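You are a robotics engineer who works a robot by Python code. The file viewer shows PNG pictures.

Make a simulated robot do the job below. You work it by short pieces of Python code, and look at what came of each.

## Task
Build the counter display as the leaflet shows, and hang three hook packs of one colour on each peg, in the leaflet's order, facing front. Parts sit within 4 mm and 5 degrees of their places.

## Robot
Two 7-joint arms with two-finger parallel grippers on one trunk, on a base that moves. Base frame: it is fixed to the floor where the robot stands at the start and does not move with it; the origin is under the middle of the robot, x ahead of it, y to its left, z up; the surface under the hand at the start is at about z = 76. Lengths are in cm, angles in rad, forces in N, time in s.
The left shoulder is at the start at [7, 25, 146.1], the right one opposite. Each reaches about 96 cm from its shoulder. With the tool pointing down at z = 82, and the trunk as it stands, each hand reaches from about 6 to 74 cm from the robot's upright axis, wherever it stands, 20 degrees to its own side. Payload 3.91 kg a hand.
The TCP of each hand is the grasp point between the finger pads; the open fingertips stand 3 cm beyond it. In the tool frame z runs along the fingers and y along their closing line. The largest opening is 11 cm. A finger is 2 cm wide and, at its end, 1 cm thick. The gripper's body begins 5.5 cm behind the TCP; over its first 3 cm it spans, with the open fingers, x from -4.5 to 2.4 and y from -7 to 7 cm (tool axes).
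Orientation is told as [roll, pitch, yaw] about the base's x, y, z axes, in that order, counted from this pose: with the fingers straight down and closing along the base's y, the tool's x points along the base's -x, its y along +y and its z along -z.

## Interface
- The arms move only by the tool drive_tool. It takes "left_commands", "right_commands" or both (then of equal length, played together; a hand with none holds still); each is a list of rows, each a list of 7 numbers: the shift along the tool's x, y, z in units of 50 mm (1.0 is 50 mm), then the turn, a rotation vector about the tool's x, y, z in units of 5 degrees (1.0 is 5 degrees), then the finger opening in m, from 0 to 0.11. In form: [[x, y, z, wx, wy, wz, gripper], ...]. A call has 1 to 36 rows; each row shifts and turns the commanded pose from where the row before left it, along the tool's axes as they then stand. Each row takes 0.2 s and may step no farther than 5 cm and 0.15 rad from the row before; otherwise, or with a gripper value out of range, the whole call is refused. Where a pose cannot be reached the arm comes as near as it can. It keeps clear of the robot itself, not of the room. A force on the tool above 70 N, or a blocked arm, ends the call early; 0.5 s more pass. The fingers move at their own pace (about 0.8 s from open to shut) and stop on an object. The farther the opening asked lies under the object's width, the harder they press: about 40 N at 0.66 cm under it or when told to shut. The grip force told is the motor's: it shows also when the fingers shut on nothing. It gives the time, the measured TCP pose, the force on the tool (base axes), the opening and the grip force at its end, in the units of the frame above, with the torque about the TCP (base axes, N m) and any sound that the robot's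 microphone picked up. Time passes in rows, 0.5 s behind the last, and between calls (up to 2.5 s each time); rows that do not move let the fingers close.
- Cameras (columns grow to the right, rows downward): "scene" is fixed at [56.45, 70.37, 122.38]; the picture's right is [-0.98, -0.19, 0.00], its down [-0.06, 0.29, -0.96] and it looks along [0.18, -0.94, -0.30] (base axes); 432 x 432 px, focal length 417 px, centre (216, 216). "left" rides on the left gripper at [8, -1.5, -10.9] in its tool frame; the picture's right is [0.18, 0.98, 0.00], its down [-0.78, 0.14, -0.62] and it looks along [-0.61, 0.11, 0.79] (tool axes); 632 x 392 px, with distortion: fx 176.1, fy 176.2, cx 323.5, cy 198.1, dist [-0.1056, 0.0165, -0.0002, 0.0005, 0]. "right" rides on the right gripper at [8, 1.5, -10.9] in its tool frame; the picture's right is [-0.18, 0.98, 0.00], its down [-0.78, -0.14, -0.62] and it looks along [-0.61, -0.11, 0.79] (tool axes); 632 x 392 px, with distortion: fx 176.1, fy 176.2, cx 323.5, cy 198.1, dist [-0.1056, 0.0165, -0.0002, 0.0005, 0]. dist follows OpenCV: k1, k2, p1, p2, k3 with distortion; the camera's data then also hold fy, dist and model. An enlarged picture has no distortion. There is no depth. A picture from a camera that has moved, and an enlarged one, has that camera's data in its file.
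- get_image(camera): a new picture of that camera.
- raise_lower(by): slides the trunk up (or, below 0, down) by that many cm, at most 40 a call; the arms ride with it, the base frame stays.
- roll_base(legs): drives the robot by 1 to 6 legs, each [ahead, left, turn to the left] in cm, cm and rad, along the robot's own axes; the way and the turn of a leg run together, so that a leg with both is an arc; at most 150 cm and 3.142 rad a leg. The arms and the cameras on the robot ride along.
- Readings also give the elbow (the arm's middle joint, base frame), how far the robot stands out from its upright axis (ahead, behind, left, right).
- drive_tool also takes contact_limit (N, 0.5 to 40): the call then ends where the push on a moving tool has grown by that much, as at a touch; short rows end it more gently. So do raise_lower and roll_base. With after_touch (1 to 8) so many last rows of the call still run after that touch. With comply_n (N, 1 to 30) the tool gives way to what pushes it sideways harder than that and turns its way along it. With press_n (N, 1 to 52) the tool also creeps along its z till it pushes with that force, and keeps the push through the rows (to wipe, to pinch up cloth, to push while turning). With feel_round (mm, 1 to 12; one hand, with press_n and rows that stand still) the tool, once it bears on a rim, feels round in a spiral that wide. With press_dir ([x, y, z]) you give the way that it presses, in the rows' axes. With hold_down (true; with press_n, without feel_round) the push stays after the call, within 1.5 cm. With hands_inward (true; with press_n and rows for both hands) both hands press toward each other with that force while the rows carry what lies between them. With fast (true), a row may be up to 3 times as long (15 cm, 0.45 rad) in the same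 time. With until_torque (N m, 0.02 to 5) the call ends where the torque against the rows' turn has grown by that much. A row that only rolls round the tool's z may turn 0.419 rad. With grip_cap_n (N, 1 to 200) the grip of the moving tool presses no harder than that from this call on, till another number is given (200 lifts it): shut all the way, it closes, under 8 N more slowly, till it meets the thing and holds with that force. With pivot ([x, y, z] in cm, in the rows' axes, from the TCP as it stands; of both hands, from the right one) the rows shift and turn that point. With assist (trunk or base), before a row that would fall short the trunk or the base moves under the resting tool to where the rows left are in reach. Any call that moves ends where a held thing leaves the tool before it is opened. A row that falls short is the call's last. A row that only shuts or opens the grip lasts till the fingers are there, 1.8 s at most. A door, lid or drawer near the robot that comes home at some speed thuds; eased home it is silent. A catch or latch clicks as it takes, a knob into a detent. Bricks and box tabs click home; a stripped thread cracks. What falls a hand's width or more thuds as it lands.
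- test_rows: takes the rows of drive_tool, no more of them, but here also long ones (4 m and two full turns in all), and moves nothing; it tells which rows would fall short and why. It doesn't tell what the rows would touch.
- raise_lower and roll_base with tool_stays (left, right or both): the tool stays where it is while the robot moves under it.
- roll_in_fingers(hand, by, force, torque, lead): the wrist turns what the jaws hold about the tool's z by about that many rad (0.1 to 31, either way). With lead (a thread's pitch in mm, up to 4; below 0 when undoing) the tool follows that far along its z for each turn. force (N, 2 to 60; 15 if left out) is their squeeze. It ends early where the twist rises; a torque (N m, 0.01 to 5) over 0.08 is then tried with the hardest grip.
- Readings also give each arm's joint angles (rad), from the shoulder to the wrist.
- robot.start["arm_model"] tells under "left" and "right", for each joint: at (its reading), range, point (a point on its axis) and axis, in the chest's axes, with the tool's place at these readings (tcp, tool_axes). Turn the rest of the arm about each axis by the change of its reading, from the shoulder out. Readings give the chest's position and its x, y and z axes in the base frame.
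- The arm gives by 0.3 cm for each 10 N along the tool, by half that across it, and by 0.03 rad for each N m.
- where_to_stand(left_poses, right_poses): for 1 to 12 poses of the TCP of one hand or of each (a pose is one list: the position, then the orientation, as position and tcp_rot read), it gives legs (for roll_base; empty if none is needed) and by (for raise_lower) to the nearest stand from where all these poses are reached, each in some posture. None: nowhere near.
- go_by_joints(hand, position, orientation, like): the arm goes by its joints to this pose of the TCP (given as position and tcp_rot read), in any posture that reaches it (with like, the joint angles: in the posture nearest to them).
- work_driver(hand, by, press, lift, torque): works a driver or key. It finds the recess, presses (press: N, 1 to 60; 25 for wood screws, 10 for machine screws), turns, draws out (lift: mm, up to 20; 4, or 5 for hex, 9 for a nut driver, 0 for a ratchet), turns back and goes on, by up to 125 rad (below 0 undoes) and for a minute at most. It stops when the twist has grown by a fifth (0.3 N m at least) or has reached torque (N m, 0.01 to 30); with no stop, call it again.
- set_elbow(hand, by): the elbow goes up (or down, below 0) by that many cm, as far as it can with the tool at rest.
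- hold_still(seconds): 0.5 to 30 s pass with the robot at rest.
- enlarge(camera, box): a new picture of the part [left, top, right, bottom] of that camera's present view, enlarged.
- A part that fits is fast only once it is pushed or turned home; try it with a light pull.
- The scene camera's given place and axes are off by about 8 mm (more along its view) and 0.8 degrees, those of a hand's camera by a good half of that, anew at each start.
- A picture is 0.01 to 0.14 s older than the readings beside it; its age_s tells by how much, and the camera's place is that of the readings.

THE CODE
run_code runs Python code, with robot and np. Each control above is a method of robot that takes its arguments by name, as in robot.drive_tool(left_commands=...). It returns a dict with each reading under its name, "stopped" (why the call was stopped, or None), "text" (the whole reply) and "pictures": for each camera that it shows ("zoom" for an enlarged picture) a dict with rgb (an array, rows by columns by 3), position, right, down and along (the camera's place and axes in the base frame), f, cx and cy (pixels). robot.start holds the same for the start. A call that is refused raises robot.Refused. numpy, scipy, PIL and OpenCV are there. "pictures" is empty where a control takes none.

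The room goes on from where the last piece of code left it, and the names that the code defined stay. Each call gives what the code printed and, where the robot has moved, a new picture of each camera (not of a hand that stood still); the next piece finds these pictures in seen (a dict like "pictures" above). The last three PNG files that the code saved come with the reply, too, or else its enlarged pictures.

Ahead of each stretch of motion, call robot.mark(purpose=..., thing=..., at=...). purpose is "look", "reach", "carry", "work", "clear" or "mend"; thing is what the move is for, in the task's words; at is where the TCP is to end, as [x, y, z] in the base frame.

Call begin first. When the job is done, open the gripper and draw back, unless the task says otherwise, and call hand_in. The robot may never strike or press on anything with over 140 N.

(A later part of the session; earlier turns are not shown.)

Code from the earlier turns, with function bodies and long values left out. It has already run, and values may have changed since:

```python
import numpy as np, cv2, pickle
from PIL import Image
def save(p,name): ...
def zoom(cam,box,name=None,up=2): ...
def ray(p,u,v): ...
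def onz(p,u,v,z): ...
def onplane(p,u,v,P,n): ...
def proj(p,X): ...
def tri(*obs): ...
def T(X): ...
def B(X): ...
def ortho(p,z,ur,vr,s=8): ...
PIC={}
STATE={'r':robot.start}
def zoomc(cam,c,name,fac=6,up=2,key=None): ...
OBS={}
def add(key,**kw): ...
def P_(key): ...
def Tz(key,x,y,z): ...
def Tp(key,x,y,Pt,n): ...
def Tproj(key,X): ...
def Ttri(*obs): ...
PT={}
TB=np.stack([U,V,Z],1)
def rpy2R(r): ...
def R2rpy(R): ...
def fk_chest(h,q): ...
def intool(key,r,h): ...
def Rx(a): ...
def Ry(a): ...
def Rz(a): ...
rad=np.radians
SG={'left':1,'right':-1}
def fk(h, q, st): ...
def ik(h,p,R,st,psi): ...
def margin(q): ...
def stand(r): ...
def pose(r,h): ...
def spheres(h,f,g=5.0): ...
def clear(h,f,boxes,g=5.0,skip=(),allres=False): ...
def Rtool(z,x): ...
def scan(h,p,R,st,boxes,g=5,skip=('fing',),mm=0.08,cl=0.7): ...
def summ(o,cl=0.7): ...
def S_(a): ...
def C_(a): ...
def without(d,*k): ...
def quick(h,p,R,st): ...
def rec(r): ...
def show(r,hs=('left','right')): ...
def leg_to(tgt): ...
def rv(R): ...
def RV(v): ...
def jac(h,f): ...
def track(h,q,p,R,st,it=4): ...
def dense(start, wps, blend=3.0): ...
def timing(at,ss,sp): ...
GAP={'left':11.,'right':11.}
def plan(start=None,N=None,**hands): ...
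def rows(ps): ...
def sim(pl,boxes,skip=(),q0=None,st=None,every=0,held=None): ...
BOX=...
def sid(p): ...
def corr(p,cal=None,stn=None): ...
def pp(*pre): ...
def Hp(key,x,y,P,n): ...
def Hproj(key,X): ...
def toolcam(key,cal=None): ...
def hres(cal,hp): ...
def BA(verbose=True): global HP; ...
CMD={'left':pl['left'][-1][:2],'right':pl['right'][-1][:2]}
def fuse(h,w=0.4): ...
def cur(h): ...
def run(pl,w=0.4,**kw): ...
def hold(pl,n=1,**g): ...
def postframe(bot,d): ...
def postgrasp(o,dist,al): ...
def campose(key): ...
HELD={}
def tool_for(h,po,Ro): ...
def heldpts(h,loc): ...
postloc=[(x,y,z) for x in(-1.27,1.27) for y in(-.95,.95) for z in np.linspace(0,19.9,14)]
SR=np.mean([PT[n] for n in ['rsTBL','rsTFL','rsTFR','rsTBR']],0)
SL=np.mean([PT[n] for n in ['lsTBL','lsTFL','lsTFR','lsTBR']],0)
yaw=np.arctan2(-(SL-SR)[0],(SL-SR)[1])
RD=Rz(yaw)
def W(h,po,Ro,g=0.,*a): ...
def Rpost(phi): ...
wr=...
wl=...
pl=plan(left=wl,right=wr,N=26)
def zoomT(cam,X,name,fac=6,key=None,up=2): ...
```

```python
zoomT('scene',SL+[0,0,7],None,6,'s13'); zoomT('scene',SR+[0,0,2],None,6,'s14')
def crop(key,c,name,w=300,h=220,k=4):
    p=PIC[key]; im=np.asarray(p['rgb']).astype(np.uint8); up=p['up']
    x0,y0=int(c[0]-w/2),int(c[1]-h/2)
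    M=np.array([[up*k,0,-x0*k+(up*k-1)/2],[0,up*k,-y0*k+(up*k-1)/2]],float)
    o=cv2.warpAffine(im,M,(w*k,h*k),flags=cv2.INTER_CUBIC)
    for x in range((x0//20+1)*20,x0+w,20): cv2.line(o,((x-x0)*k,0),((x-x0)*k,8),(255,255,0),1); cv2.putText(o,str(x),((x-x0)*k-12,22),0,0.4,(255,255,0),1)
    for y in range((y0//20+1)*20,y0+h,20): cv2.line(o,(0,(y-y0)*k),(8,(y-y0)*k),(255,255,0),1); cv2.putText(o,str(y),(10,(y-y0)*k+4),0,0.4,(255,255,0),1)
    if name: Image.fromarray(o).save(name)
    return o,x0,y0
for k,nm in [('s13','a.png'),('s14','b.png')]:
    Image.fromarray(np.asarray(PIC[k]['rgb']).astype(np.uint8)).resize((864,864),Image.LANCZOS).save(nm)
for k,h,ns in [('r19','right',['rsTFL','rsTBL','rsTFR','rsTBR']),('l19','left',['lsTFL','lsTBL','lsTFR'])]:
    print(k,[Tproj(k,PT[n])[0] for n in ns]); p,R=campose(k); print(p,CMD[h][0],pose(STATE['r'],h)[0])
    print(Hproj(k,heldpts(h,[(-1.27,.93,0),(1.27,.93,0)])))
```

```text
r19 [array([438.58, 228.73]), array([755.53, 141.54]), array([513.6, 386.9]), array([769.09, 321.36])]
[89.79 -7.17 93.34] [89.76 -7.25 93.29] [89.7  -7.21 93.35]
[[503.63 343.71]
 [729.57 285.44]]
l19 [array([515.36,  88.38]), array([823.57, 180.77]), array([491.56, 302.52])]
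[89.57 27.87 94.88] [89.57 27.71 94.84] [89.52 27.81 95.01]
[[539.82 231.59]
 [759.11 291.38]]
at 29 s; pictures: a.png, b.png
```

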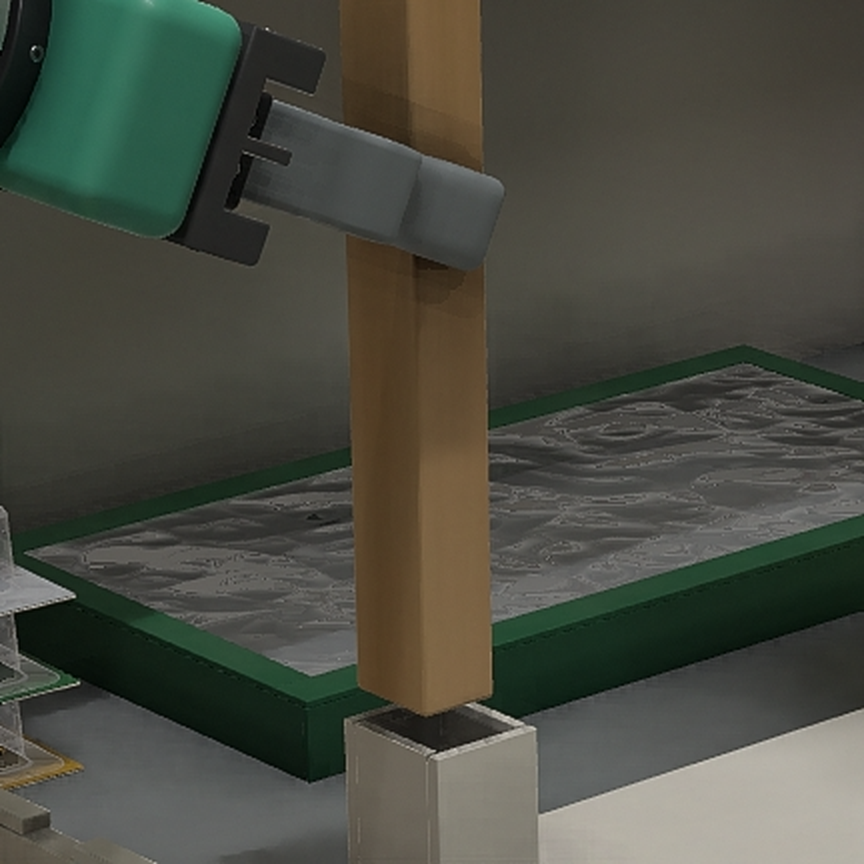

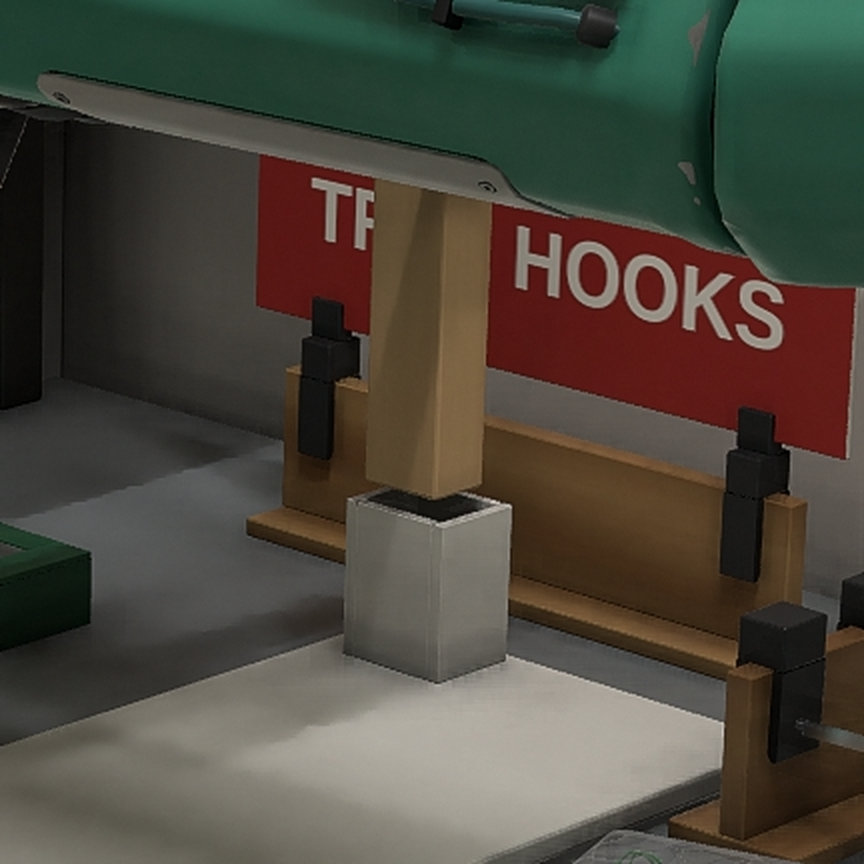

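```python
add('r19',rsTFL=(440,274),rsTBL=(751,190),rsTFR=(511,418),rsTBR=(764,354),qRF=(505,343),qRB=(729,285),hBN=(349,739))
add('l19',lsTFL=(512,112),lsTBL=(818,199),qLF=(539,231),qLB=(760,290))
add('s13',qLF=(427,718),qLB=(358,686),lsTBL=(345,719),lsTFL=(437,759),lsTFR=(537,728))
add('s14',qRF=(438,501),qRB=(366,478),rsTBL=(347,499),rsTFL=(441,527),rsTFR=(512,505))
sd=BA(2); pp('q','rsT','lsT','tb','A3')
SR=np.mean([PT[n] for n in ['rsTBL','rsTFL','rsTFR','rsTBR']],0); SL=np.mean([PT[n] for n in ['lsTBL','lsTFL','lsTFR','lsTBR']],0)
print(SR,SL,np.linalg.norm(SL-SR))
for s,S_c,k,xy in [('R',SR,'s14',(481,486)),('L',SL,'s13',(493,697))]:
    a,b=PT['q'+s+'F'],PT['q'+s+'B']; c=Tz(k,*xy,(a[2]+b[2])/2); print(s,(a+b)/2-[0,.94,0]-S_c,c-a)
for k,h in [('r19','right'),('l19','left')]:
    p,R=campose(k); t,Rr=HELD[h]; print(p+R@t,np.degrees(rv(R@Rr@Rpost(90).T)))
```

```text
rms 0.63 hand 0.55
scene [ 0.05 -0.17  0.07] [-0.44 -0.33  0.45] sd [0.03 0.04 0.03] [0.08 0.06 0.09]
left [ 0.08  0.67 -0.29] [0.06 0.15 0.25] sd [0.05 0.04 0.04] [0.02 0.03 0.03]
right [-0.19 -0.12 -0.06] [-0.47  0.02  0.2 ] sd [0.06 0.06 0.04] [0.02 0.03 0.03]
[[ 2.2   4.65 -6.38]
 [ 2.21  2.55 -6.39]
 [ 2.1   5.62 -5.48]
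 [ 0.93  0.09  2.91]] [ 0.1  -0.21  0.33 -0.27 -0.24  0.08  0.02  0.29  0.11  0.26  0.17 -0.3   0.01 -0.38 -0.28 -0.04  0.31  0.22  0.06  0.31  0.25 -0.59 -0.06  0.8
  0.64  0.16 -0.74 -0.11 -0.74 -0.69  2.21 -0.1   0.12 -0.19 -1.01  0.94 -0.6   0.45 -0.5 ]
 st left [ 42.11  -3.05 111.84] [ 0.02  0.   -0.04] [-0.02 -0.03  0.07]
 st left [68.58  0.67 97.12] [ 0.02  0.02 -0.06] [-0.01 -0.01 -0.01]
 st left [73.49  3.17 92.48] [0.01 0.01 0.03] [-0.02 -0.02 -0.01]
 st left [ 77.4  -29.87 111.69] [-0.04 -0.05  0.03] [-0.02  0.08 -0.01]
 st left [ 95.13 -19.74  92.17] [-0.03 -0.02 -0.  ] [-0.02  0.02  0.03]
 st right [ 35.4  -43.78 112.07] [ 0.03  0.02 -0.04] [ 0.03 -0.02 -0.02]
 st right [ 76.84 -49.71  90.07] [0.04 0.02 0.03] [ 0.03 -0.06 -0.05]
 st right [ 77.02 -59.52  96.63] [-0.05 -0.01 -0.  ] [-0.04  0.03 -0.02]
  outlier l18 lsTFL [-2.25  7.41] 4.9
  outlier r1 rsTFR [ 1.63 -5.11] 3.6
  outlier r1 rsTBL [-2.54  5.88] 4.4
rsTBL [91.46 -8.3  81.51] [0.03 0.04 0.04]
rsTFL [88.07 -8.29 81.52] [0.03 0.04 0.03]
rsTFR [ 88.07 -11.17  81.53] [0.03 0.04 0.04]
rsTBR [ 91.48 -11.16  81.52] [0.03 0.04 0.04]
A3FL [58.63 11.78 76.1 ] [0.03 0.03 0.04]
A3FR [60.75  5.1  76.11] [0.03 0.03 0.04]
A3BL [70.23 15.45 76.11] [0.03 0.03 0.04]
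tbFR [ 53.57 -24.79  76.11] [0.09 0.1  0.05]
lsTFR [87.91 23.78 81.53] [0.03 0.03 0.04]
lsTFL [87.91 26.64 81.5 ] [0.03 0.03 0.03]
lsTBL [91.35 26.64 81.52] [0.03 0.03 0.03]
lsTBR [91.35 23.77 81.52] [0.03 0.03 0.04]
A3BR [72.31  8.77 76.13] [0.03 0.03 0.04]
qRF [88.56 -8.69 82.05] [0.03 0.06 0.04]
qRB [91.11 -8.6  82.1 ] [0.03 0.07 0.05]
qLF [88.37 26.52 82.37] [0.03 0.05 0.04]
qLB [90.91 26.57 82.4 ] [0.04 0.06 0.05]
[89.77 -9.73 81.52] [89.63 25.21 81.52] 34.938436789470806
R [0.07 0.15 0.56] [ 0.04 -1.81  0.03]
L [0.01 0.39 0.87] [-0.05 -1.83  0.02]
[89.84 -9.56 82.17] [ 0.11  0.03 -0.16]
[89.66 25.42 82.34] [-0.03 -0.16  0.04]
at 29 s; pictures: none, as the robot has not moved
```

```python
for k,c,pts in [('s13',SL+[0.01,0.39,0],[(339,0),(481,0),(358,686),(493,690)]),('s14',SR+[.07,.15,0],[(375,185),(491,205),(366,478),(481,484)])]:
    print([Tp(k,*xy,c+[s*1.25,0,0],[1,0,0])-c for xy,s in zip(pts,(1,-1,1,-1))])
```

```text
[array([ 1.25,  0.86, 16.9 ]), array([-1.25, -1.12, 17.01]), array([1.25, 0.98, 0.9 ]), array([-1.25, -0.97,  1.  ])]
[array([1.25, 0.98, 8.87]), array([-1.25, -0.89,  8.46]), array([1.25, 0.99, 0.62]), array([-1.25, -0.9 ,  0.62])]
at 29 s; pictures: none, as the robot has not moved
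```

```python
def setheld(h,po,Ro):
    p,R=CMD[h]; HELD[h]=(R.T@(np.array(po)-p),R.T@Ro)
def objpose(h,meas=False):
    p,R=pose(STATE['r'],h) if meas else CMD[h]; t,Rr=HELD[h]; return p+R@t,R@Rr
setheld('left',SL+[0.01,0.39,0.87],Rx(rad(0.45))@Rpost(90)); setheld('right',SR+[0.07,0.15,0.56],Rpost(90))
ww={h:[W(h,S_c+[0,0,0.3],Rpost(90),0,0.15,0.2),W(h,[S_c[0],S_c[1],76.85],Rpost(90),0,0.15)] for h,S_c in [('left',SL),('right',SR)]}
pl=plan(**ww); print(len(pl['left']))
robot.mark(purpose='carry',thing='posts',at=list(B(pl['right'][-1][0])))
r=run(pl,contact_limit=8)
for h in SG: print(objpose(h,True)[0])
```

```text
12
left off [-0.08  0.    0.3 ] [-0.26  0.22 -0.03]
right off [-0.04  0.05  0.26] [-0.41 -0.12 -0.15]
t 32.1 stopped: None stand [ 39.52  34.91 -12.98 140.09]
left [89.48 27.42 89.59] z [0.003, -0.912, -0.409] x [0.004, 0.409, -0.912] gap 2.47 gf 39.8 F [-0.14  1.02  5.2 ] Tq [0.13 0.16 0.01] 
    q [0.454, 0.614, -1.133, 1.545, 1.939, -0.459, -1.417] E [ 72.16  74.93 110.07]
right [89.65 -7.35 88.32] z [0.001, -0.929, -0.371] x [0.004, 0.371, -0.929] gap 2.52 gf 40.1 F [ 0.34 -1.12  6.7 ] Tq [-0.11  0.01  0.09] 
    q [0.269, -0.01, -0.34, 1.187, -1.101, -1.607, 1.73] E [ 53.25   7.19 101.92]
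[89.51 25.15 77.16]
[89.75 -9.76 77.13]
at 32 s; pictures: scene, right, left
```

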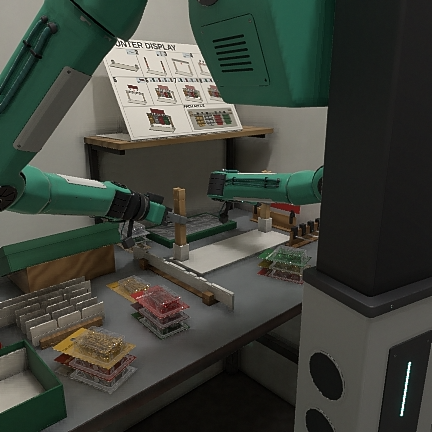

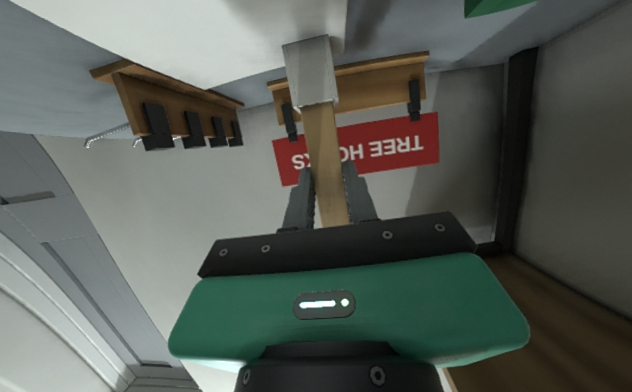

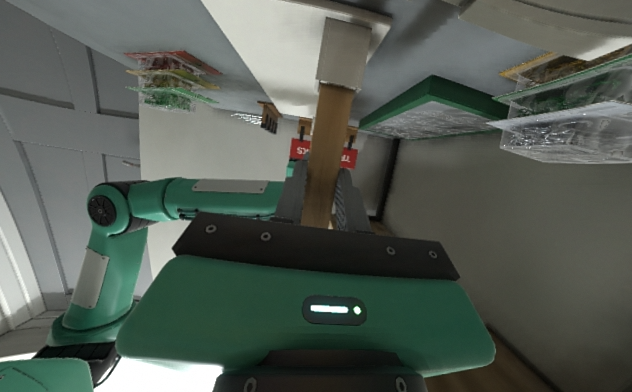

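```python
pp('r4','r7','rl','p1','p2','p3','p4','hT','hB','c1','c2','sh','bx')
vr=33.9
print([Tp('s3',*xy,[0,PT['rlNL'][1],0],[0,1,0]) for xy in [(558,113),(558,128),(558,233),(558,262),(527,247),(527,218),(370,22),(370,38)]])
BOX.update(postL=([88.35,24.25,76],[90.9,26.15,97.1]),postR=([88.5,-10.7,76],[91.05,-8.8,97.1]))
BOX['table']=([53.4,-25,70],[120,101,76.1])
def back(h,d,g,*a): p,R=CMD[h]; return (p-R[:,2]*d,R,g)+a
Rrail=Rtool([0,0,-1],[-1,0,0]); Rpeg=Rtool([0,-S_(25),-C_(25)],[0,1,0])
GAP.update(left=4.2,right=4.2)
wl=[back('left',5.5,4.2,0.7,2),([80,34.5,90],Rtool([0,-0.2,-1],[-1,0.3,0]),3.5,1,4),([80,33.9,85.5],Rrail,3)]
wr=[back('right',5.5,4.2,0.7,2),([76,-7,88],Rpeg,3.2)]
pl=plan(left=wl,right=wr); q=sim(pl,BOX,every=3)
```

```text
p1BL [76.72 -6.64 82.21] [0.03 0.03 0.03]
p1FL [75.37 -6.65 82.2 ] [0.03 0.03 0.03]
p1FR [75.39 -8.35 82.2 ] [0.03 0.03 0.03]
p1BR [76.73 -8.37 82.2 ] [0.03 0.03 0.03]
rlNL [60.45 34.16 80.57] [0.05 0.04 0.05]
rlNR [60.39 33.47 80.59] [0.05 0.04 0.05]
shFL [ 98.33  36.68 108.93] [0.15 0.06 0.05]
shFR [ 98.61 -22.89 108.92] [0.2  0.13 0.05]
r7NR [93.08 33.52 80.55] [0.04 0.04 0.05]
r7NL [93.07 34.27 80.58] [0.04 0.04 0.05]
r4NL [77.1  34.18 80.58] [0.04 0.04 0.05]
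r4NR [77.14 33.47 80.56] [0.04 0.04 0.05]
r4FL [83.06 34.26 80.6 ] [0.05 0.04 0.05]
r4FR [83.09 33.59 80.59] [0.05 0.04 0.05]
r7FR [99.75 33.62 80.61] [0.05 0.04 0.04]
bx1 [97.54 38.91 83.37] [0.05 0.04 0.05]
bx2 [98.87 38.54 86.94] [0.05 0.04 0.05]
bx3 [99.68 38.53 88.92] [0.05 0.04 0.04]
hTN [ 82.34 -18.42  89.18] [0.04 0.08 0.05]
hBN [ 82.34 -18.36  82.63] [0.03 0.06 0.05]
hBF [104.32 -18.3   82.61] [0.13 0.16 0.09]
c1a [ 84.73 -17.79  78.62] [0.05 0.09 0.06]
c1b [ 85.93 -17.86  78.51] [0.05 0.09 0.06]
c2a [100.72 -17.76  78.63] [0.11 0.14 0.09]
c2b [102.11 -17.96  78.44] [0.12 0.15 0.09]
p2FR [ 75.41 -12.52  82.23] [0.03 0.03 0.04]
p2FL [ 75.4  -10.83  82.21] [0.03 0.03 0.04]
p2BL [ 76.75 -10.84  82.23] [0.03 0.03 0.04]
p2BR [ 76.76 -12.55  82.23] [0.03 0.03 0.04]
p3FR [ 75.39 -16.66  82.2 ] [0.03 0.07 0.05]
p3FL [ 75.41 -15.04  82.19] [0.03 0.04 0.04]
p3BL [ 76.77 -15.02  82.22] [0.03 0.04 0.04]
p3BR [ 76.78 -16.79  82.2 ] [0.04 0.07 0.05]
p4FL [ 75.43 -19.14  82.28] [0.03 0.04 0.04]
p4BL [ 76.8  -19.22  82.25] [0.03 0.04 0.04]
p4BR [ 76.78 -20.94  82.24] [0.03 0.04 0.04]
r7FL [99.63 34.35 80.63] [0.12 0.05 0.06]
[array([60.44, 34.16, 80.57]), array([60.44, 34.16, 80.18]), array([60.4 , 34.16, 77.41]), array([60.39, 34.16, 76.64]), array([61.45, 34.16, 76.59]), array([61.46, 34.16, 77.37]), array([67.1 , 34.16, 80.49]), array([67.11, 34.16, 80.05])]
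    0 [89.52 27.42 89.41] [ 0.45  0.6  -1.13  1.53  1.94 -0.47 -1.43] [ 71.99  74.88 109.97]
    3 [89.45 31.68 91.32] [ 0.43  0.71 -1.1   1.62  1.98 -0.48 -1.43] [ 71.11  78.7  111.87]
    6 [87.61 32.84 91.34] [ 0.65  0.81 -1.45  1.78  1.31 -0.24 -0.4 ] [ 75.49  80.7  117.26]
    9 [85.45 33.31 90.96] [ 0.42  0.76 -1.16  1.9   0.76 -0.63  0.26] [ 70.66  80.28 112.82]
    12 [83.28 33.79 90.58] [ 0.37  0.69 -1.09  1.96  0.62 -0.98  0.62] [ 69.48  78.24 110.52]
    15 [81.12 34.26 90.2 ] [ 0.37  0.6  -1.07  1.97  0.62 -1.3   0.89] [ 69.47  75.38 108.71]
    18 [80.   34.2  87.78] [ 0.36  0.49 -1.06  1.88  0.57 -1.52  1.16] [ 69.03  71.53 106.61]
    21 [80.  33.9 85.5] [ 0.35  0.42 -1.07  1.79  0.51 -1.59  1.28] [ 68.57  69.13 105.49]
left rows 21 margin 0.42 err 0.0 q [ 0.35  0.42 -1.07  1.79  0.51 -1.59  1.28] E [ 68.57  69.13 105.49] {'postL': (0.7, 'fing', 1), 'railH': (2.4, 'fing', 21)}
    0 [89.68 -7.38 88.16] [ 0.28 -0.01 -0.34  1.17 -1.1  -1.6   1.73] [ 53.36   7.16 102.13]
    3 [89.67 -5.88 88.77] [ 0.27 -0.03 -0.35  1.19 -1.11 -1.63  1.72] [ 53.31   7.91 102.08]
    6 [89.38 -2.87 89.98] [ 0.25 -0.06 -0.37  1.24 -1.13 -1.67  1.7 ] [ 52.95   9.46 101.95]
    9 [86.57 -3.35 89.72] [ 0.17 -0.05 -0.31  1.41 -1.01 -1.65  1.61] [ 49.65   9.55 101.05]
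    12 [83.1  -4.55 89.16] [ 0.08 -0.03 -0.23  1.58 -0.84 -1.63  1.5 ] [ 46.07   9.47 100.4 ]
    15 [79.64 -5.74 88.59] [ 0.   -0.02 -0.12  1.72 -0.65 -1.63  1.4 ] [ 42.97   9.41 100.11]
    18 [76.98 -6.66 88.16] [-0.05 -0.01 -0.04  1.8  -0.49 -1.64  1.32] [ 40.93   9.31 100.04]
    21 [76. -7. 88.] [-0.06 -0.   -0.    1.83 -0.43 -1.65  1.29] [ 40.25   9.25 100.04]
right rows 21 margin 0.33 err 0.0 q [-0.06 -0.   -0.    1.83 -0.43 -1.65  1.29] E [ 40.25   9.25 100.04] {'postR': (0.7, 'fing', 2), 'pegs': (2.9, 'fing', 21)}
arm-arm 10.5
at 32 s; pictures: none, as the robot has not moved
```

```python
wl=[back('left',5.5,4.2,0.7,2),([84,34,91],Rtool([0,-0.6,-0.8],[-0.35,1,0]),3.8,1,6),([80.05,33.9,85],Rrail,3)]
pl=plan(left=wl,right=wr); q=sim(pl,BOX)
for h in pl: pl[h]=[pl[h][0][:2]+(0.,)]+[pl[h][0]]+pl[h]
robot.mark(purpose='clear',thing='posts',at=list(B(wl[0][0])))
pl1={h:pl[h][:2] for h in pl}; pl2={h:pl[h][2:] for h in pl}
r=run(pl1)
robot.mark(purpose='reach',thing='rail',at=list(B(wl[-1][0])))
pl2=plan(left=wl,right=wr)
r=run(pl2)
zoomT('left',[80,33.9,80],'a.png',1.7,'l20'); zoomT('scene',[89.7,14,97],'b.png',3.2,'s15'); zoomT('right',[73,-11,81],'c.png',2.5,'r20')
```

```text
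left rows 22 margin 0.48 err 0.0 q [ 0.43  0.46 -1.18  1.78  0.57 -1.53  1.36] E [ 71.27  69.76 107.14] {'postL': (0.7, 'fing', 1), 'railH': (2.0, 'fing', 22)}
right rows 22 margin 0.33 err 0.0 q [-0.06 -0.   -0.    1.83 -0.43 -1.65  1.29] E [ 40.25   9.25 100.04] {'postR': (0.7, 'fing', 2), 'pegs': (2.9, 'fing', 22)}
arm-arm 10.5
left off [0.01 0.01 0.2 ] [0.02 0.53 0.19]
right off [-0.   -0.01  0.12] [-0.01  0.14 -0.16]
t 33.5 stopped: None stand [ 39.56  34.82 -12.98 140.19]
left [89.54 27.43 89.61] z [0.004, -0.911, -0.412] x [-0.003, 0.412, -0.911] gap 4.19 gf 0.1 F [-0.62 -0.34 -0.1 ] Tq [ 0.02  0.03 -0.04] 
    q [0.457, 0.618, -1.136, 1.548, 1.937, -0.459, -1.405] E [ 72.04  74.99 109.98]
right [89.67 -7.39 88.28] z [-0.001, -0.927, -0.374] x [0.001, 0.374, -0.927] gap 4.19 gf 0.0 F [0.24 0.18 0.4 ] Tq [-0.02 -0.03 -0.01] 
    q [0.267, -0.01, -0.339, 1.194, -1.098, -1.611, 1.721] E [ 53.22   7.06 102.02]
left off [-0.02  0.14 -0.18] [ 0.4 -0.4 -0.2]
right off [-0.05 -0.11 -0.24] [-0.27 -0.05  0.27]
t 38.8 stopped: None stand [ 39.53  34.71 -12.98 140.15]
left [80.03 34.04 84.82] z [0.007, 0.007, -1.0] x [-1.0, 0.003, -0.007] gap 2.98 gf 0.1 F [ 0.28 -0.04  0.1 ] Tq [ 0.01 -0.    0.02] 
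    q [0.424, 0.466, -1.182, 1.792, 0.555, -1.536, 1.358] E [ 70.72  69.82 107.3 ]
right [75.95 -7.11 87.76] z [0.003, -0.427, -0.904] x [-0.004, 0.904, -0.427] gap 3.24 gf 0.1 F [-0.26 -0.82 -0.6 ] Tq [-0.01 -0.01 -0.01] 
    q [-0.073, -0.012, 0.0, 1.836, -0.44, -1.642, 1.278] E [39.89  9.17 99.97]
at 39 s; pictures: scene, right, left, a.png, b.png, c.png
```

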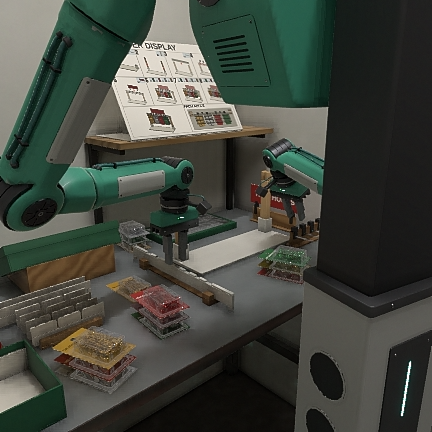

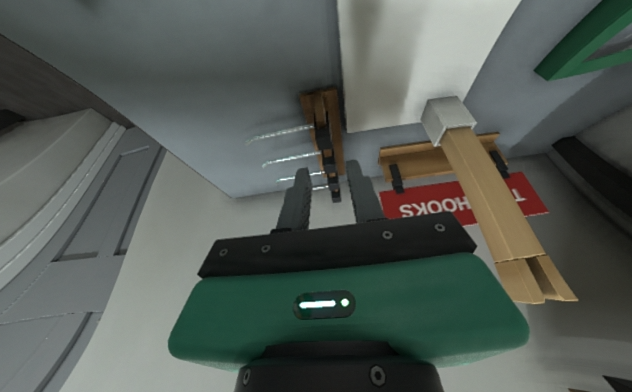

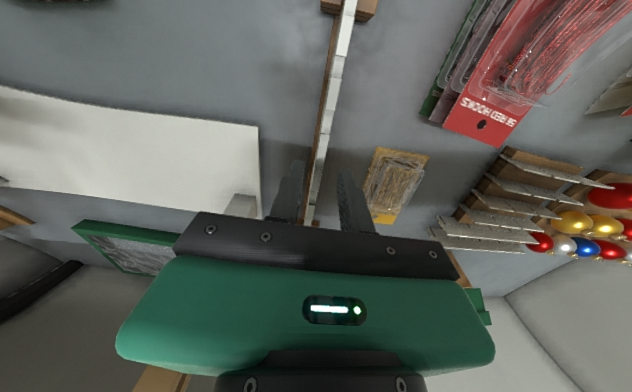

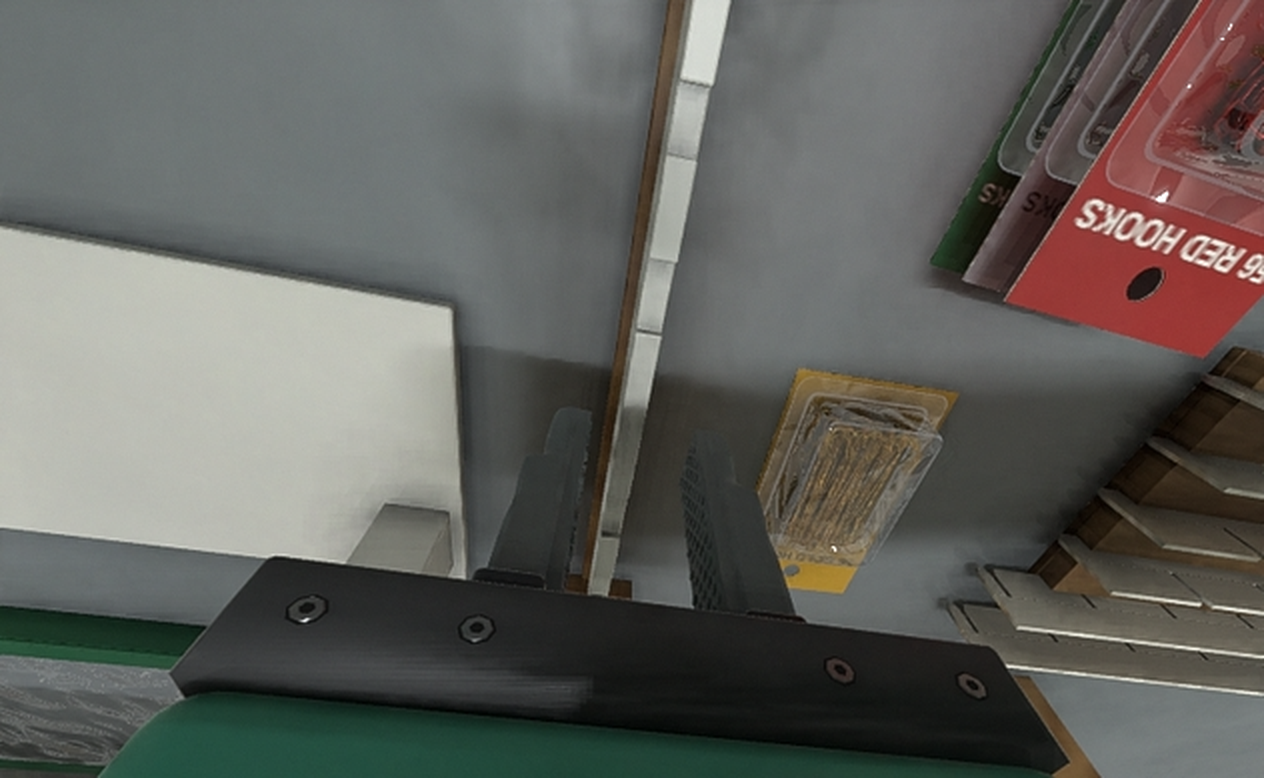

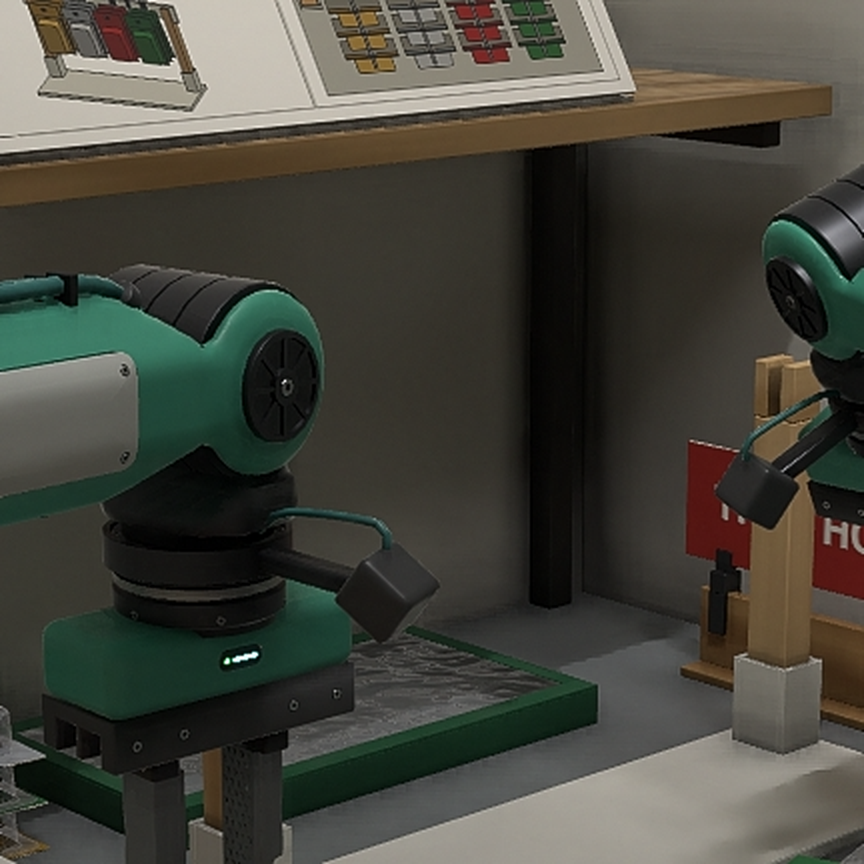

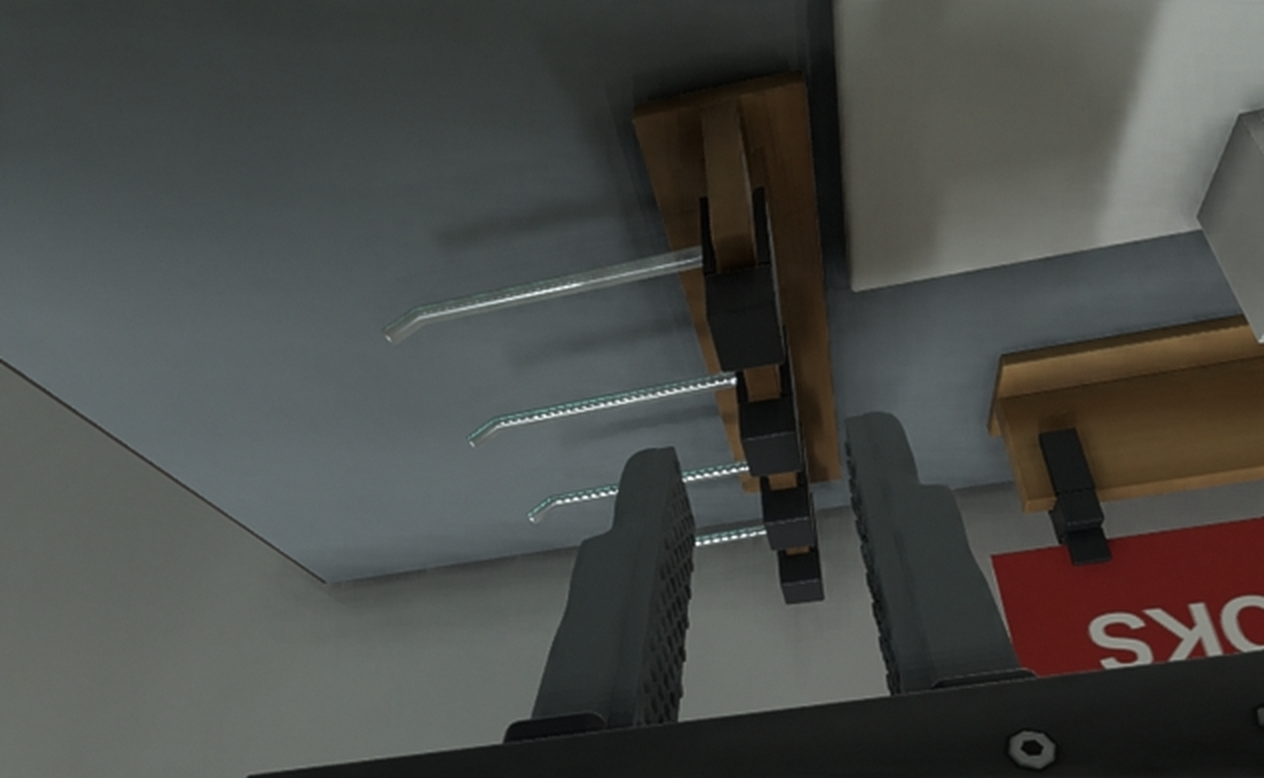

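```python
print([Tz('l20',*xy,80.58) for xy in [(681,80),(714,85),(668,155),(696,159),(649,258),(675,262),(637,333),(659,335),(601,537),(618,538)]])
print(Tproj('r20',np.array([PT[n] for n in ['p1FR','p1BR','p2FR','p2BR','p4FR','p4BR']])))
zoomT('right',[89.8,-9.7,95.5],'a.png',4,'r21')
zoomT('scene',[89.8,-9.7,92],'b.png',6,'s16')
for h in SG: fuse(h,0.6)
print(CMD['left'][0],campose('l20')[0],CMD['right'][0],campose('r20')[0])
```

```text
[array([71.45, 33.39, 80.58]), array([71.39, 34.15, 80.58]), array([72.84, 33.4 , 80.58]), array([72.79, 34.09, 80.58]), array([75.14, 33.38, 80.58]), array([75.1 , 34.09, 80.58]), array([77.16, 33.42, 80.58]), array([77.1 , 34.07, 80.58]), array([85.2 , 33.44, 80.58]), array([85.13, 34.1 , 80.58])]
Traceback (most recent call last):
  File "code42", line 3, in <module>
    print(Tproj('r20',np.array([PT[n] for n in ['p1FR','p1BR','p2FR','p2BR','p4FR','p4BR']])))
                                ~~^^^
KeyError: 'p4FR'
at 39 s; pictures: none, as the robot has not moved
```

```python
print(Tproj('r20',np.array([PT[n] for n in ['p1FR','p1BR','p2FR','p2BR','p4BR']])))
zoomT('right',[89.8,-9.7,95.5],'a.png',4,'r21')
zoomT('scene',[89.8,-9.7,92],'b.png',6,'s16')
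for h in SG: fuse(h,0.6)
print(CMD['left'][0],campose('l20')[0],CMD['right'][0],campose('r20')[0])
```

```text
[[728.62 365.52]
 [788.32 355.86]
 [756.63 472.24]
 [806.51 465.22]
 [827.18 597.44]]
[80.04 34.   84.86] [80.13 33.98 84.87] [75.96 -7.09 87.82] [75.96 -7.05 87.89]
at 39 s; pictures: a.png, b.png
```

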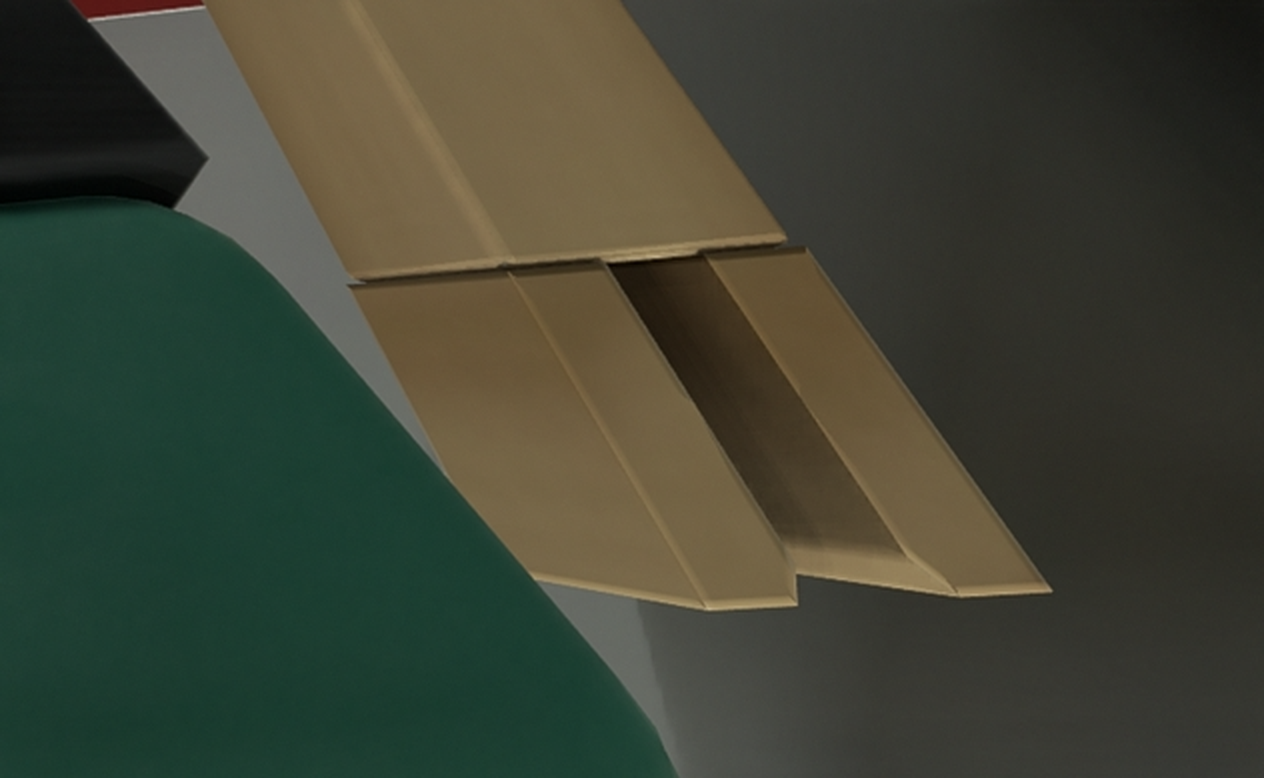

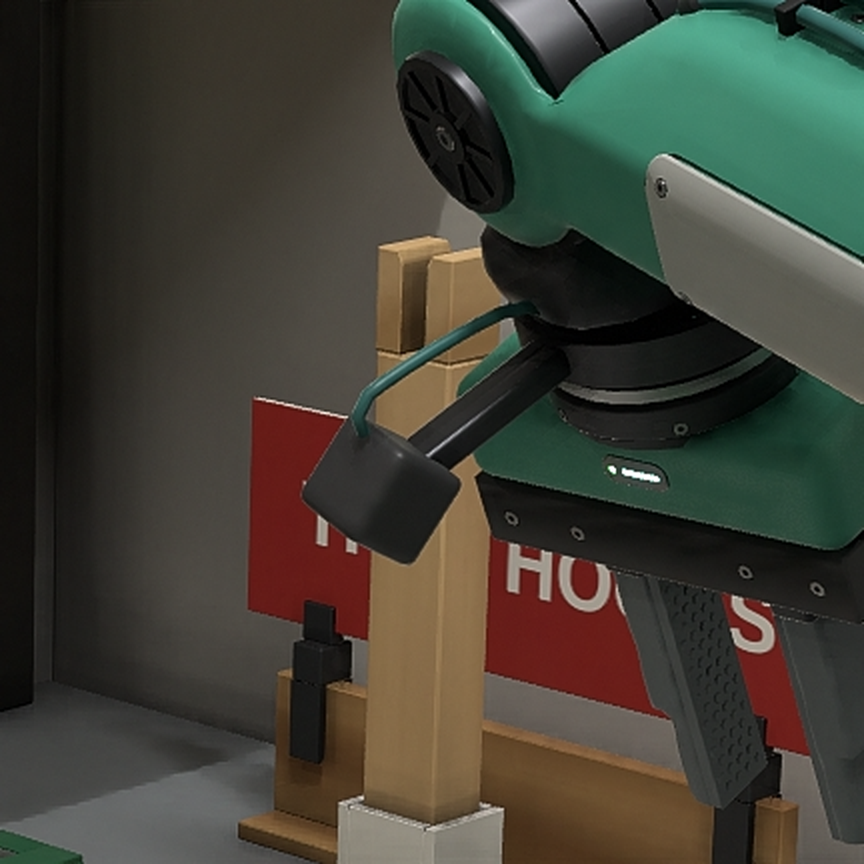

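```python
add('r21',tRF=(706,610),tRB=(1052,591)); add('s16',tRB=(378,246),tRF=(443,264))
add('r20',p1FR=(721,371),p1BR=(784,363),p2FR=(751,476),p2BR=(803,470),p4BR=(824,599),hBN=(990,556))
add('l20',r4NR=(637,333),r4NL=(659,335),B1BR=(1004,300),B1BL=(1205,358),EFR=(798,369),EFL=(959,392),EBL=(843,594))
sd=BA(); pp('tR','r4','p1','rsT')
def spheres(h,f,g=5.0):
    P=[];Rr=[];N=[]
    def ad(n,p,r): P.append(p);Rr.append(r);N.append(n)
    for t in np.linspace(0,1,7): ad('upper',f['S']+t*(f['E']-f['S']),9-2.5*min(1,3*t))
    for t in np.linspace(0,0.88,12): ad('fore',f['E']+t*(f['W']-f['E']),6-1.7*min(1,2*t))
    for t in (-1.8,0,1.8): ad('wrist',f['W']+t*f['ax'][5],3.9)
    L=[]
    for z in (-16,-13.5): L.append(('flange',(0,0,z),3.7))
    for y in (-4.3,-2.2,0,2.2,4.3):
        for x in (-0.9,0.9):
            for z in (-9.4,-7.0): L.append(('body',(x,y,z),1.9))
    for y in (-1.2,1.2):
        for z in (-9.8,-8): L.append(('bbox',(-3.3,y,z),1.4))
    L.append(('cam',(8.7,-1.6*SG[h],-11.8),2.2)); L.append(('cam',(5.5,-1*SG[h],-13),1.8))
    for s in (-1,1):
        for x in (-0.5,0.5):
            for z in (2.5,1.5,0.5): L.append(('fing',(x,s*(g/2+0.5),z),0.55))
        for z in (-0.8,-2,-3.2,-4.5): L.append(('fing',(0,s*(g/2+0.7),z),1.1))
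    for n,c,r_ in L: ad(n,f['p']+f['R']@np.array(c),r_)
    return np.array(P),np.array(Rr),N
Rg=Rz(rad(0.2))@Rrail
pl=plan(left=[([80.1,33.82,81.55],Rg,2.0,0.4)])
robot.mark(purpose='reach',thing='rail',at=list(B(pl['left'][-1][0])))
r=run(pl,w=0.25,contact_limit=10)
if not r['stopped']: r=run({'left':[cur('left'),cur('left')[:2]+(0.,)]},w=0)
zoomT('left',[76,33.9,80.5],'a.png',1.7,'l22')
```

```text
rms 0.65 hand 0.57
scene [ 0.05 -0.14  0.08] [-0.47 -0.34  0.43] sd [0.03 0.04 0.03] [0.07 0.06 0.08]
left [ 0.07  0.66 -0.27] [0.06 0.14 0.25] sd [0.04 0.04 0.04] [0.02 0.03 0.03]
right [-0.21 -0.12 -0.06] [-0.47  0.    0.19] sd [0.06 0.06 0.04] [0.02 0.03 0.03]
  outlier l18 lsTFL [-2.3   7.38] 4.9
  outlier r1 rsTFR [ 1.51 -5.13] 3.6
  outlier r1 rsTBL [-2.72  5.85] 4.4
  outlier s16 tRF [7.76 0.47] 5.5
rsTBL [91.44 -8.33 81.51] [0.03 0.04 0.03]
rsTFL [88.04 -8.32 81.53] [0.03 0.03 0.03]
rsTFR [ 88.04 -11.2   81.53] [0.03 0.04 0.03]
rsTBR [ 91.45 -11.2   81.52] [0.03 0.04 0.04]
p1BL [76.68 -6.67 82.21] [0.02 0.03 0.03]
p1FL [75.34 -6.68 82.21] [0.02 0.03 0.03]
p1FR [75.35 -8.38 82.2 ] [0.02 0.03 0.03]
p1BR [76.7 -8.4 82.2] [0.02 0.03 0.03]
r4NL [77.09 34.14 80.58] [0.03 0.03 0.05]
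r4NR [77.14 33.45 80.57] [0.03 0.03 0.05]
r4FL [83.06 34.23 80.6 ] [0.04 0.04 0.05]
r4FR [83.08 33.57 80.6 ] [0.04 0.04 0.05]
tRF [88.13 -8.35 96.98] [0.14 0.16 0.05]
tRB [90.92 -8.61 97.03] [0.12 0.12 0.04]
left off [ 0.19 -0.19 -0.12] [ 0.   -0.06  0.06]
t 40.8 stopped: None stand [ 39.53  34.7  -12.98 140.15]
left [80.29 33.63 81.43] z [0.001, 0.0, -1.0] x [-1.0, -0.005, -0.001] gap 2.01 gf 0.0 F [0.16 0.12 0.4 ] Tq [-0.    0.02  0.  ] 
    q [0.401, 0.44, -1.187, 1.698, 0.534, -1.457, 1.333] E [ 70.28  69.02 106.56]
left off [ 0.16 -0.03 -0.1 ] [ 0.   -0.04  0.04]
t 41.4 stopped: None stand [ 39.53  34.71 -12.98 140.15]
left [80.3  33.74 81.42] z [0.001, 0.0, -1.0] x [-1.0, -0.005, -0.001] gap 0.79 gf 40.2 F [0.12 0.34 0.1 ] Tq [-0.01 -0.06 -0.02] 
    q [0.401, 0.442, -1.187, 1.7, 0.538, -1.459, 1.332] E [ 70.28  69.02 106.56]
at 41 s; pictures: scene, left, a.png
```

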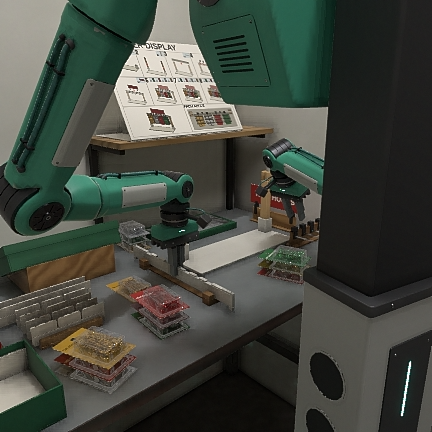

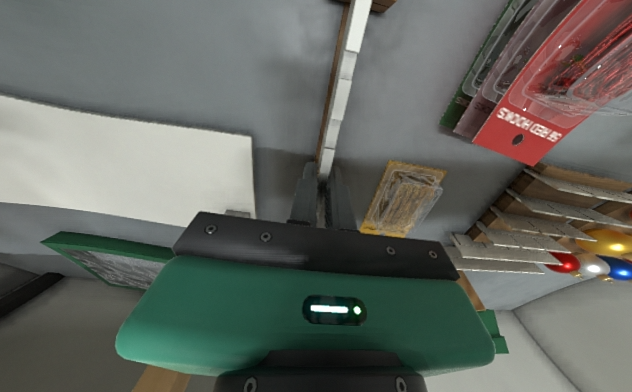

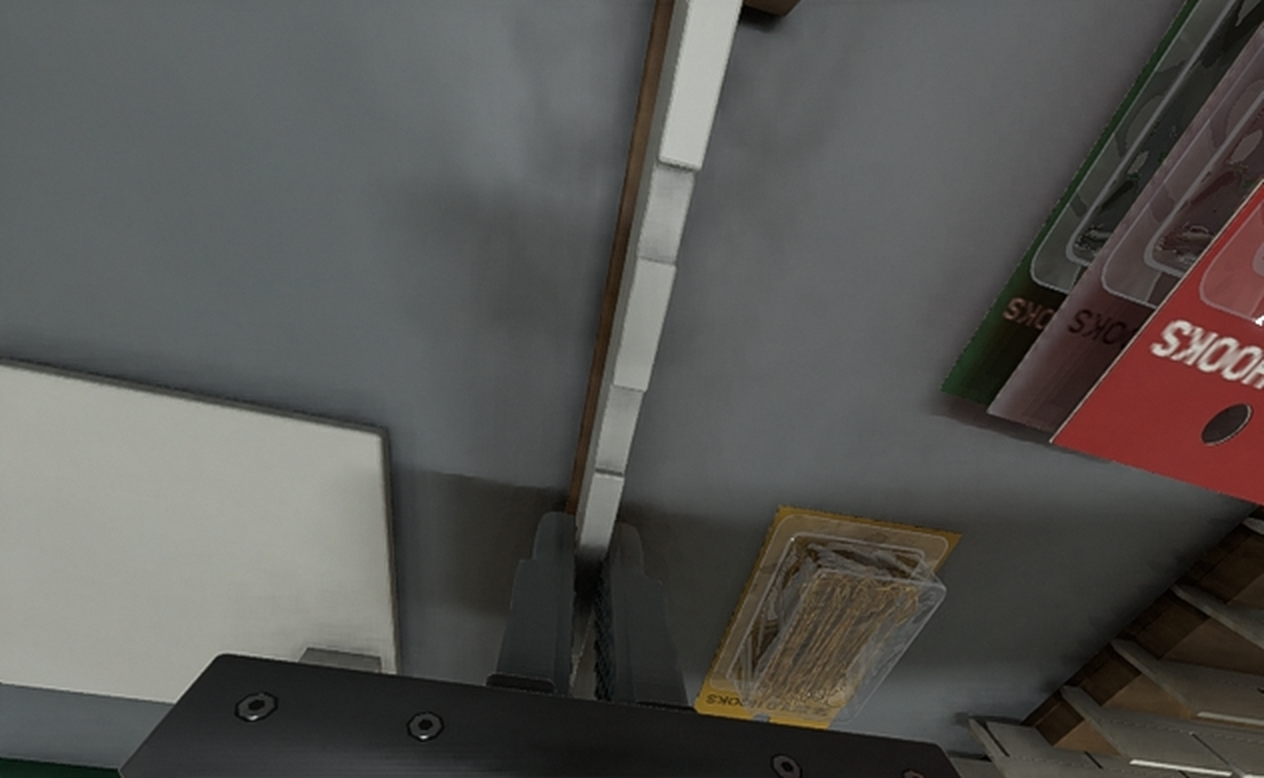

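```python
OBS.pop(('s16','tRF'))
X=np.array([Tz('l22',*xy,80.58) for xy in [(660,160),(700,169),(641,259),(676,265),(613,385),(646,390),(594,474),(624,476)]]); print(X)
p,R=campose('l22'); print(p,CMD['left'][0])
# rail frame: x across, y along (to the left in the end), z up; origin at the middle of the top
c=np.array([np.mean(X[:,0])+np.mean([8.7,7.3,5,3]),0,80.58]); c[1]=p[1]+0.0; print(c, X[:,1].mean())
Rrl=R@np.array([[0,1,0],[1,0,0],[0,0,-1.]]); Rrl=Rz(np.arctan2(Rrl[1,0],Rrl[0,0]))
HELD['left']=(R.T@(c-p),R.T@Rrl); print(HELD['left'])
railloc=[(x,y,z) for x in(-.35,.35) for y in np.linspace(-19.7,19.7,21) for z in(0,-3.2)]+[(0,y,-4) for y in(-19.7,-18.65,18.65,19.7)]
robot.mark(purpose='carry',thing='rail',at=list(B([89.7,7.7,102.5])))
z0=STATE['r']['chest position'][2]
r=rec(robot.raise_lower(by=9.8)); show(r)
for h in SG:
    CMD[h]=(CMD[h][0]+[0,0,r['chest position'][2]-z0],CMD[h][1]); print(pose(r,h)[0]-CMD[h][0]); fuse(h,0.5)
O=(SL+SR)/2; O[2]=97.36
BX=without(BOX,'railH')
wl=[W('left',[78,33,102.8],Rz(rad(85)),0,1,5),W('left',O+[0,0,5.4],RD,0,1,1.0),W('left',O+[0,0,4.2],RD,0,0.4)]
pl=plan(left=wl); q=sim(pl,BX,every=4,held={'left':heldpts('left',railloc)})
```

```text
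[[71.49 33.39 80.58]
 [71.47 34.1  80.58]
 [72.9  33.42 80.58]
 [72.86 34.1  80.58]
 [75.17 33.39 80.58]
 [75.13 34.11 80.58]
 [77.21 33.38 80.58]
 [77.12 34.1  80.58]]
[80.35 33.78 81.44] [80.15 33.77 81.52]
[80.17 33.78 80.58] 33.74704856379744
(array([0.18, 0.  , 0.86]), array([[ 0.,  1.,  0.],
       [ 1.,  0., -0.],
       [-0.,  0., -1.]]))
t 43.2 stopped: None stand [ 39.62  34.78 -12.98 149.54]
left [80.34 33.81 91.15] z [0.001, 0.0, -1.0] x [-1.0, -0.005, -0.001] gap 0.79 gf 39.8 F [ 0.92 -0.56 -2.5 ] Tq [0.02 0.01 0.  ] 
    q [0.407, 0.443, -1.194, 1.705, 0.541, -1.461, 1.339] E [ 70.39  68.92 115.9 ]
right [75.93 -7.09 97.34] z [0.003, -0.427, -0.904] x [-0.004, 0.904, -0.427] gap 3.24 gf 0.0 F [-0.2  0.6  0.4] Tq [ 0.   -0.04  0.  ] 
    q [-0.075, -0.003, -0.007, 1.843, -0.435, -1.653, 1.283] E [ 39.86   9.24 109.53]
[0.2  0.03 0.24]
[-0.03 -0.    0.13]
    0 [80.24 33.79 91.03] [ 0.41  0.44 -1.19  1.69  0.54 -1.46  1.33] [ 70.53  69.07 115.91]
    4 [78.88 33.24 99.38] [ 0.46  0.47 -1.17  1.91  0.6  -1.65  1.36] [ 72.26  69.67 117.14]
    8 [ 80.67  27.48 103.65] [ 0.62  0.35 -1.23  1.85  0.71 -1.71  1.09] [ 76.93  64.13 118.83]
    12 [ 84.28  19.51 103.64] [ 0.78  0.18 -1.32  1.59  0.8  -1.64  0.64] [ 80.79  56.35 121.66]
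    16 [ 87.9   11.54 103.63] [ 0.91 -0.01 -1.39  1.27  0.89 -1.53  0.13] [ 82.51  48.06 125.32]
    20 [ 89.7    7.56 102.42] [ 0.95 -0.13 -1.42  1.05  0.93 -1.45 -0.17] [ 81.93  43.32 126.98]
left rows 20 margin 0.27 err 0.0 q [ 0.95 -0.13 -1.42  1.05  0.93 -1.45 -0.17] E [ 81.93  43.32 126.98] {'held-postL': (0.5, '', 20), 'held-postR': (0.5, '', 20), 'shelf': (2.4, 'body', 20)}
arm-arm 4.3
at 43 s; pictures: scene, right, left
```

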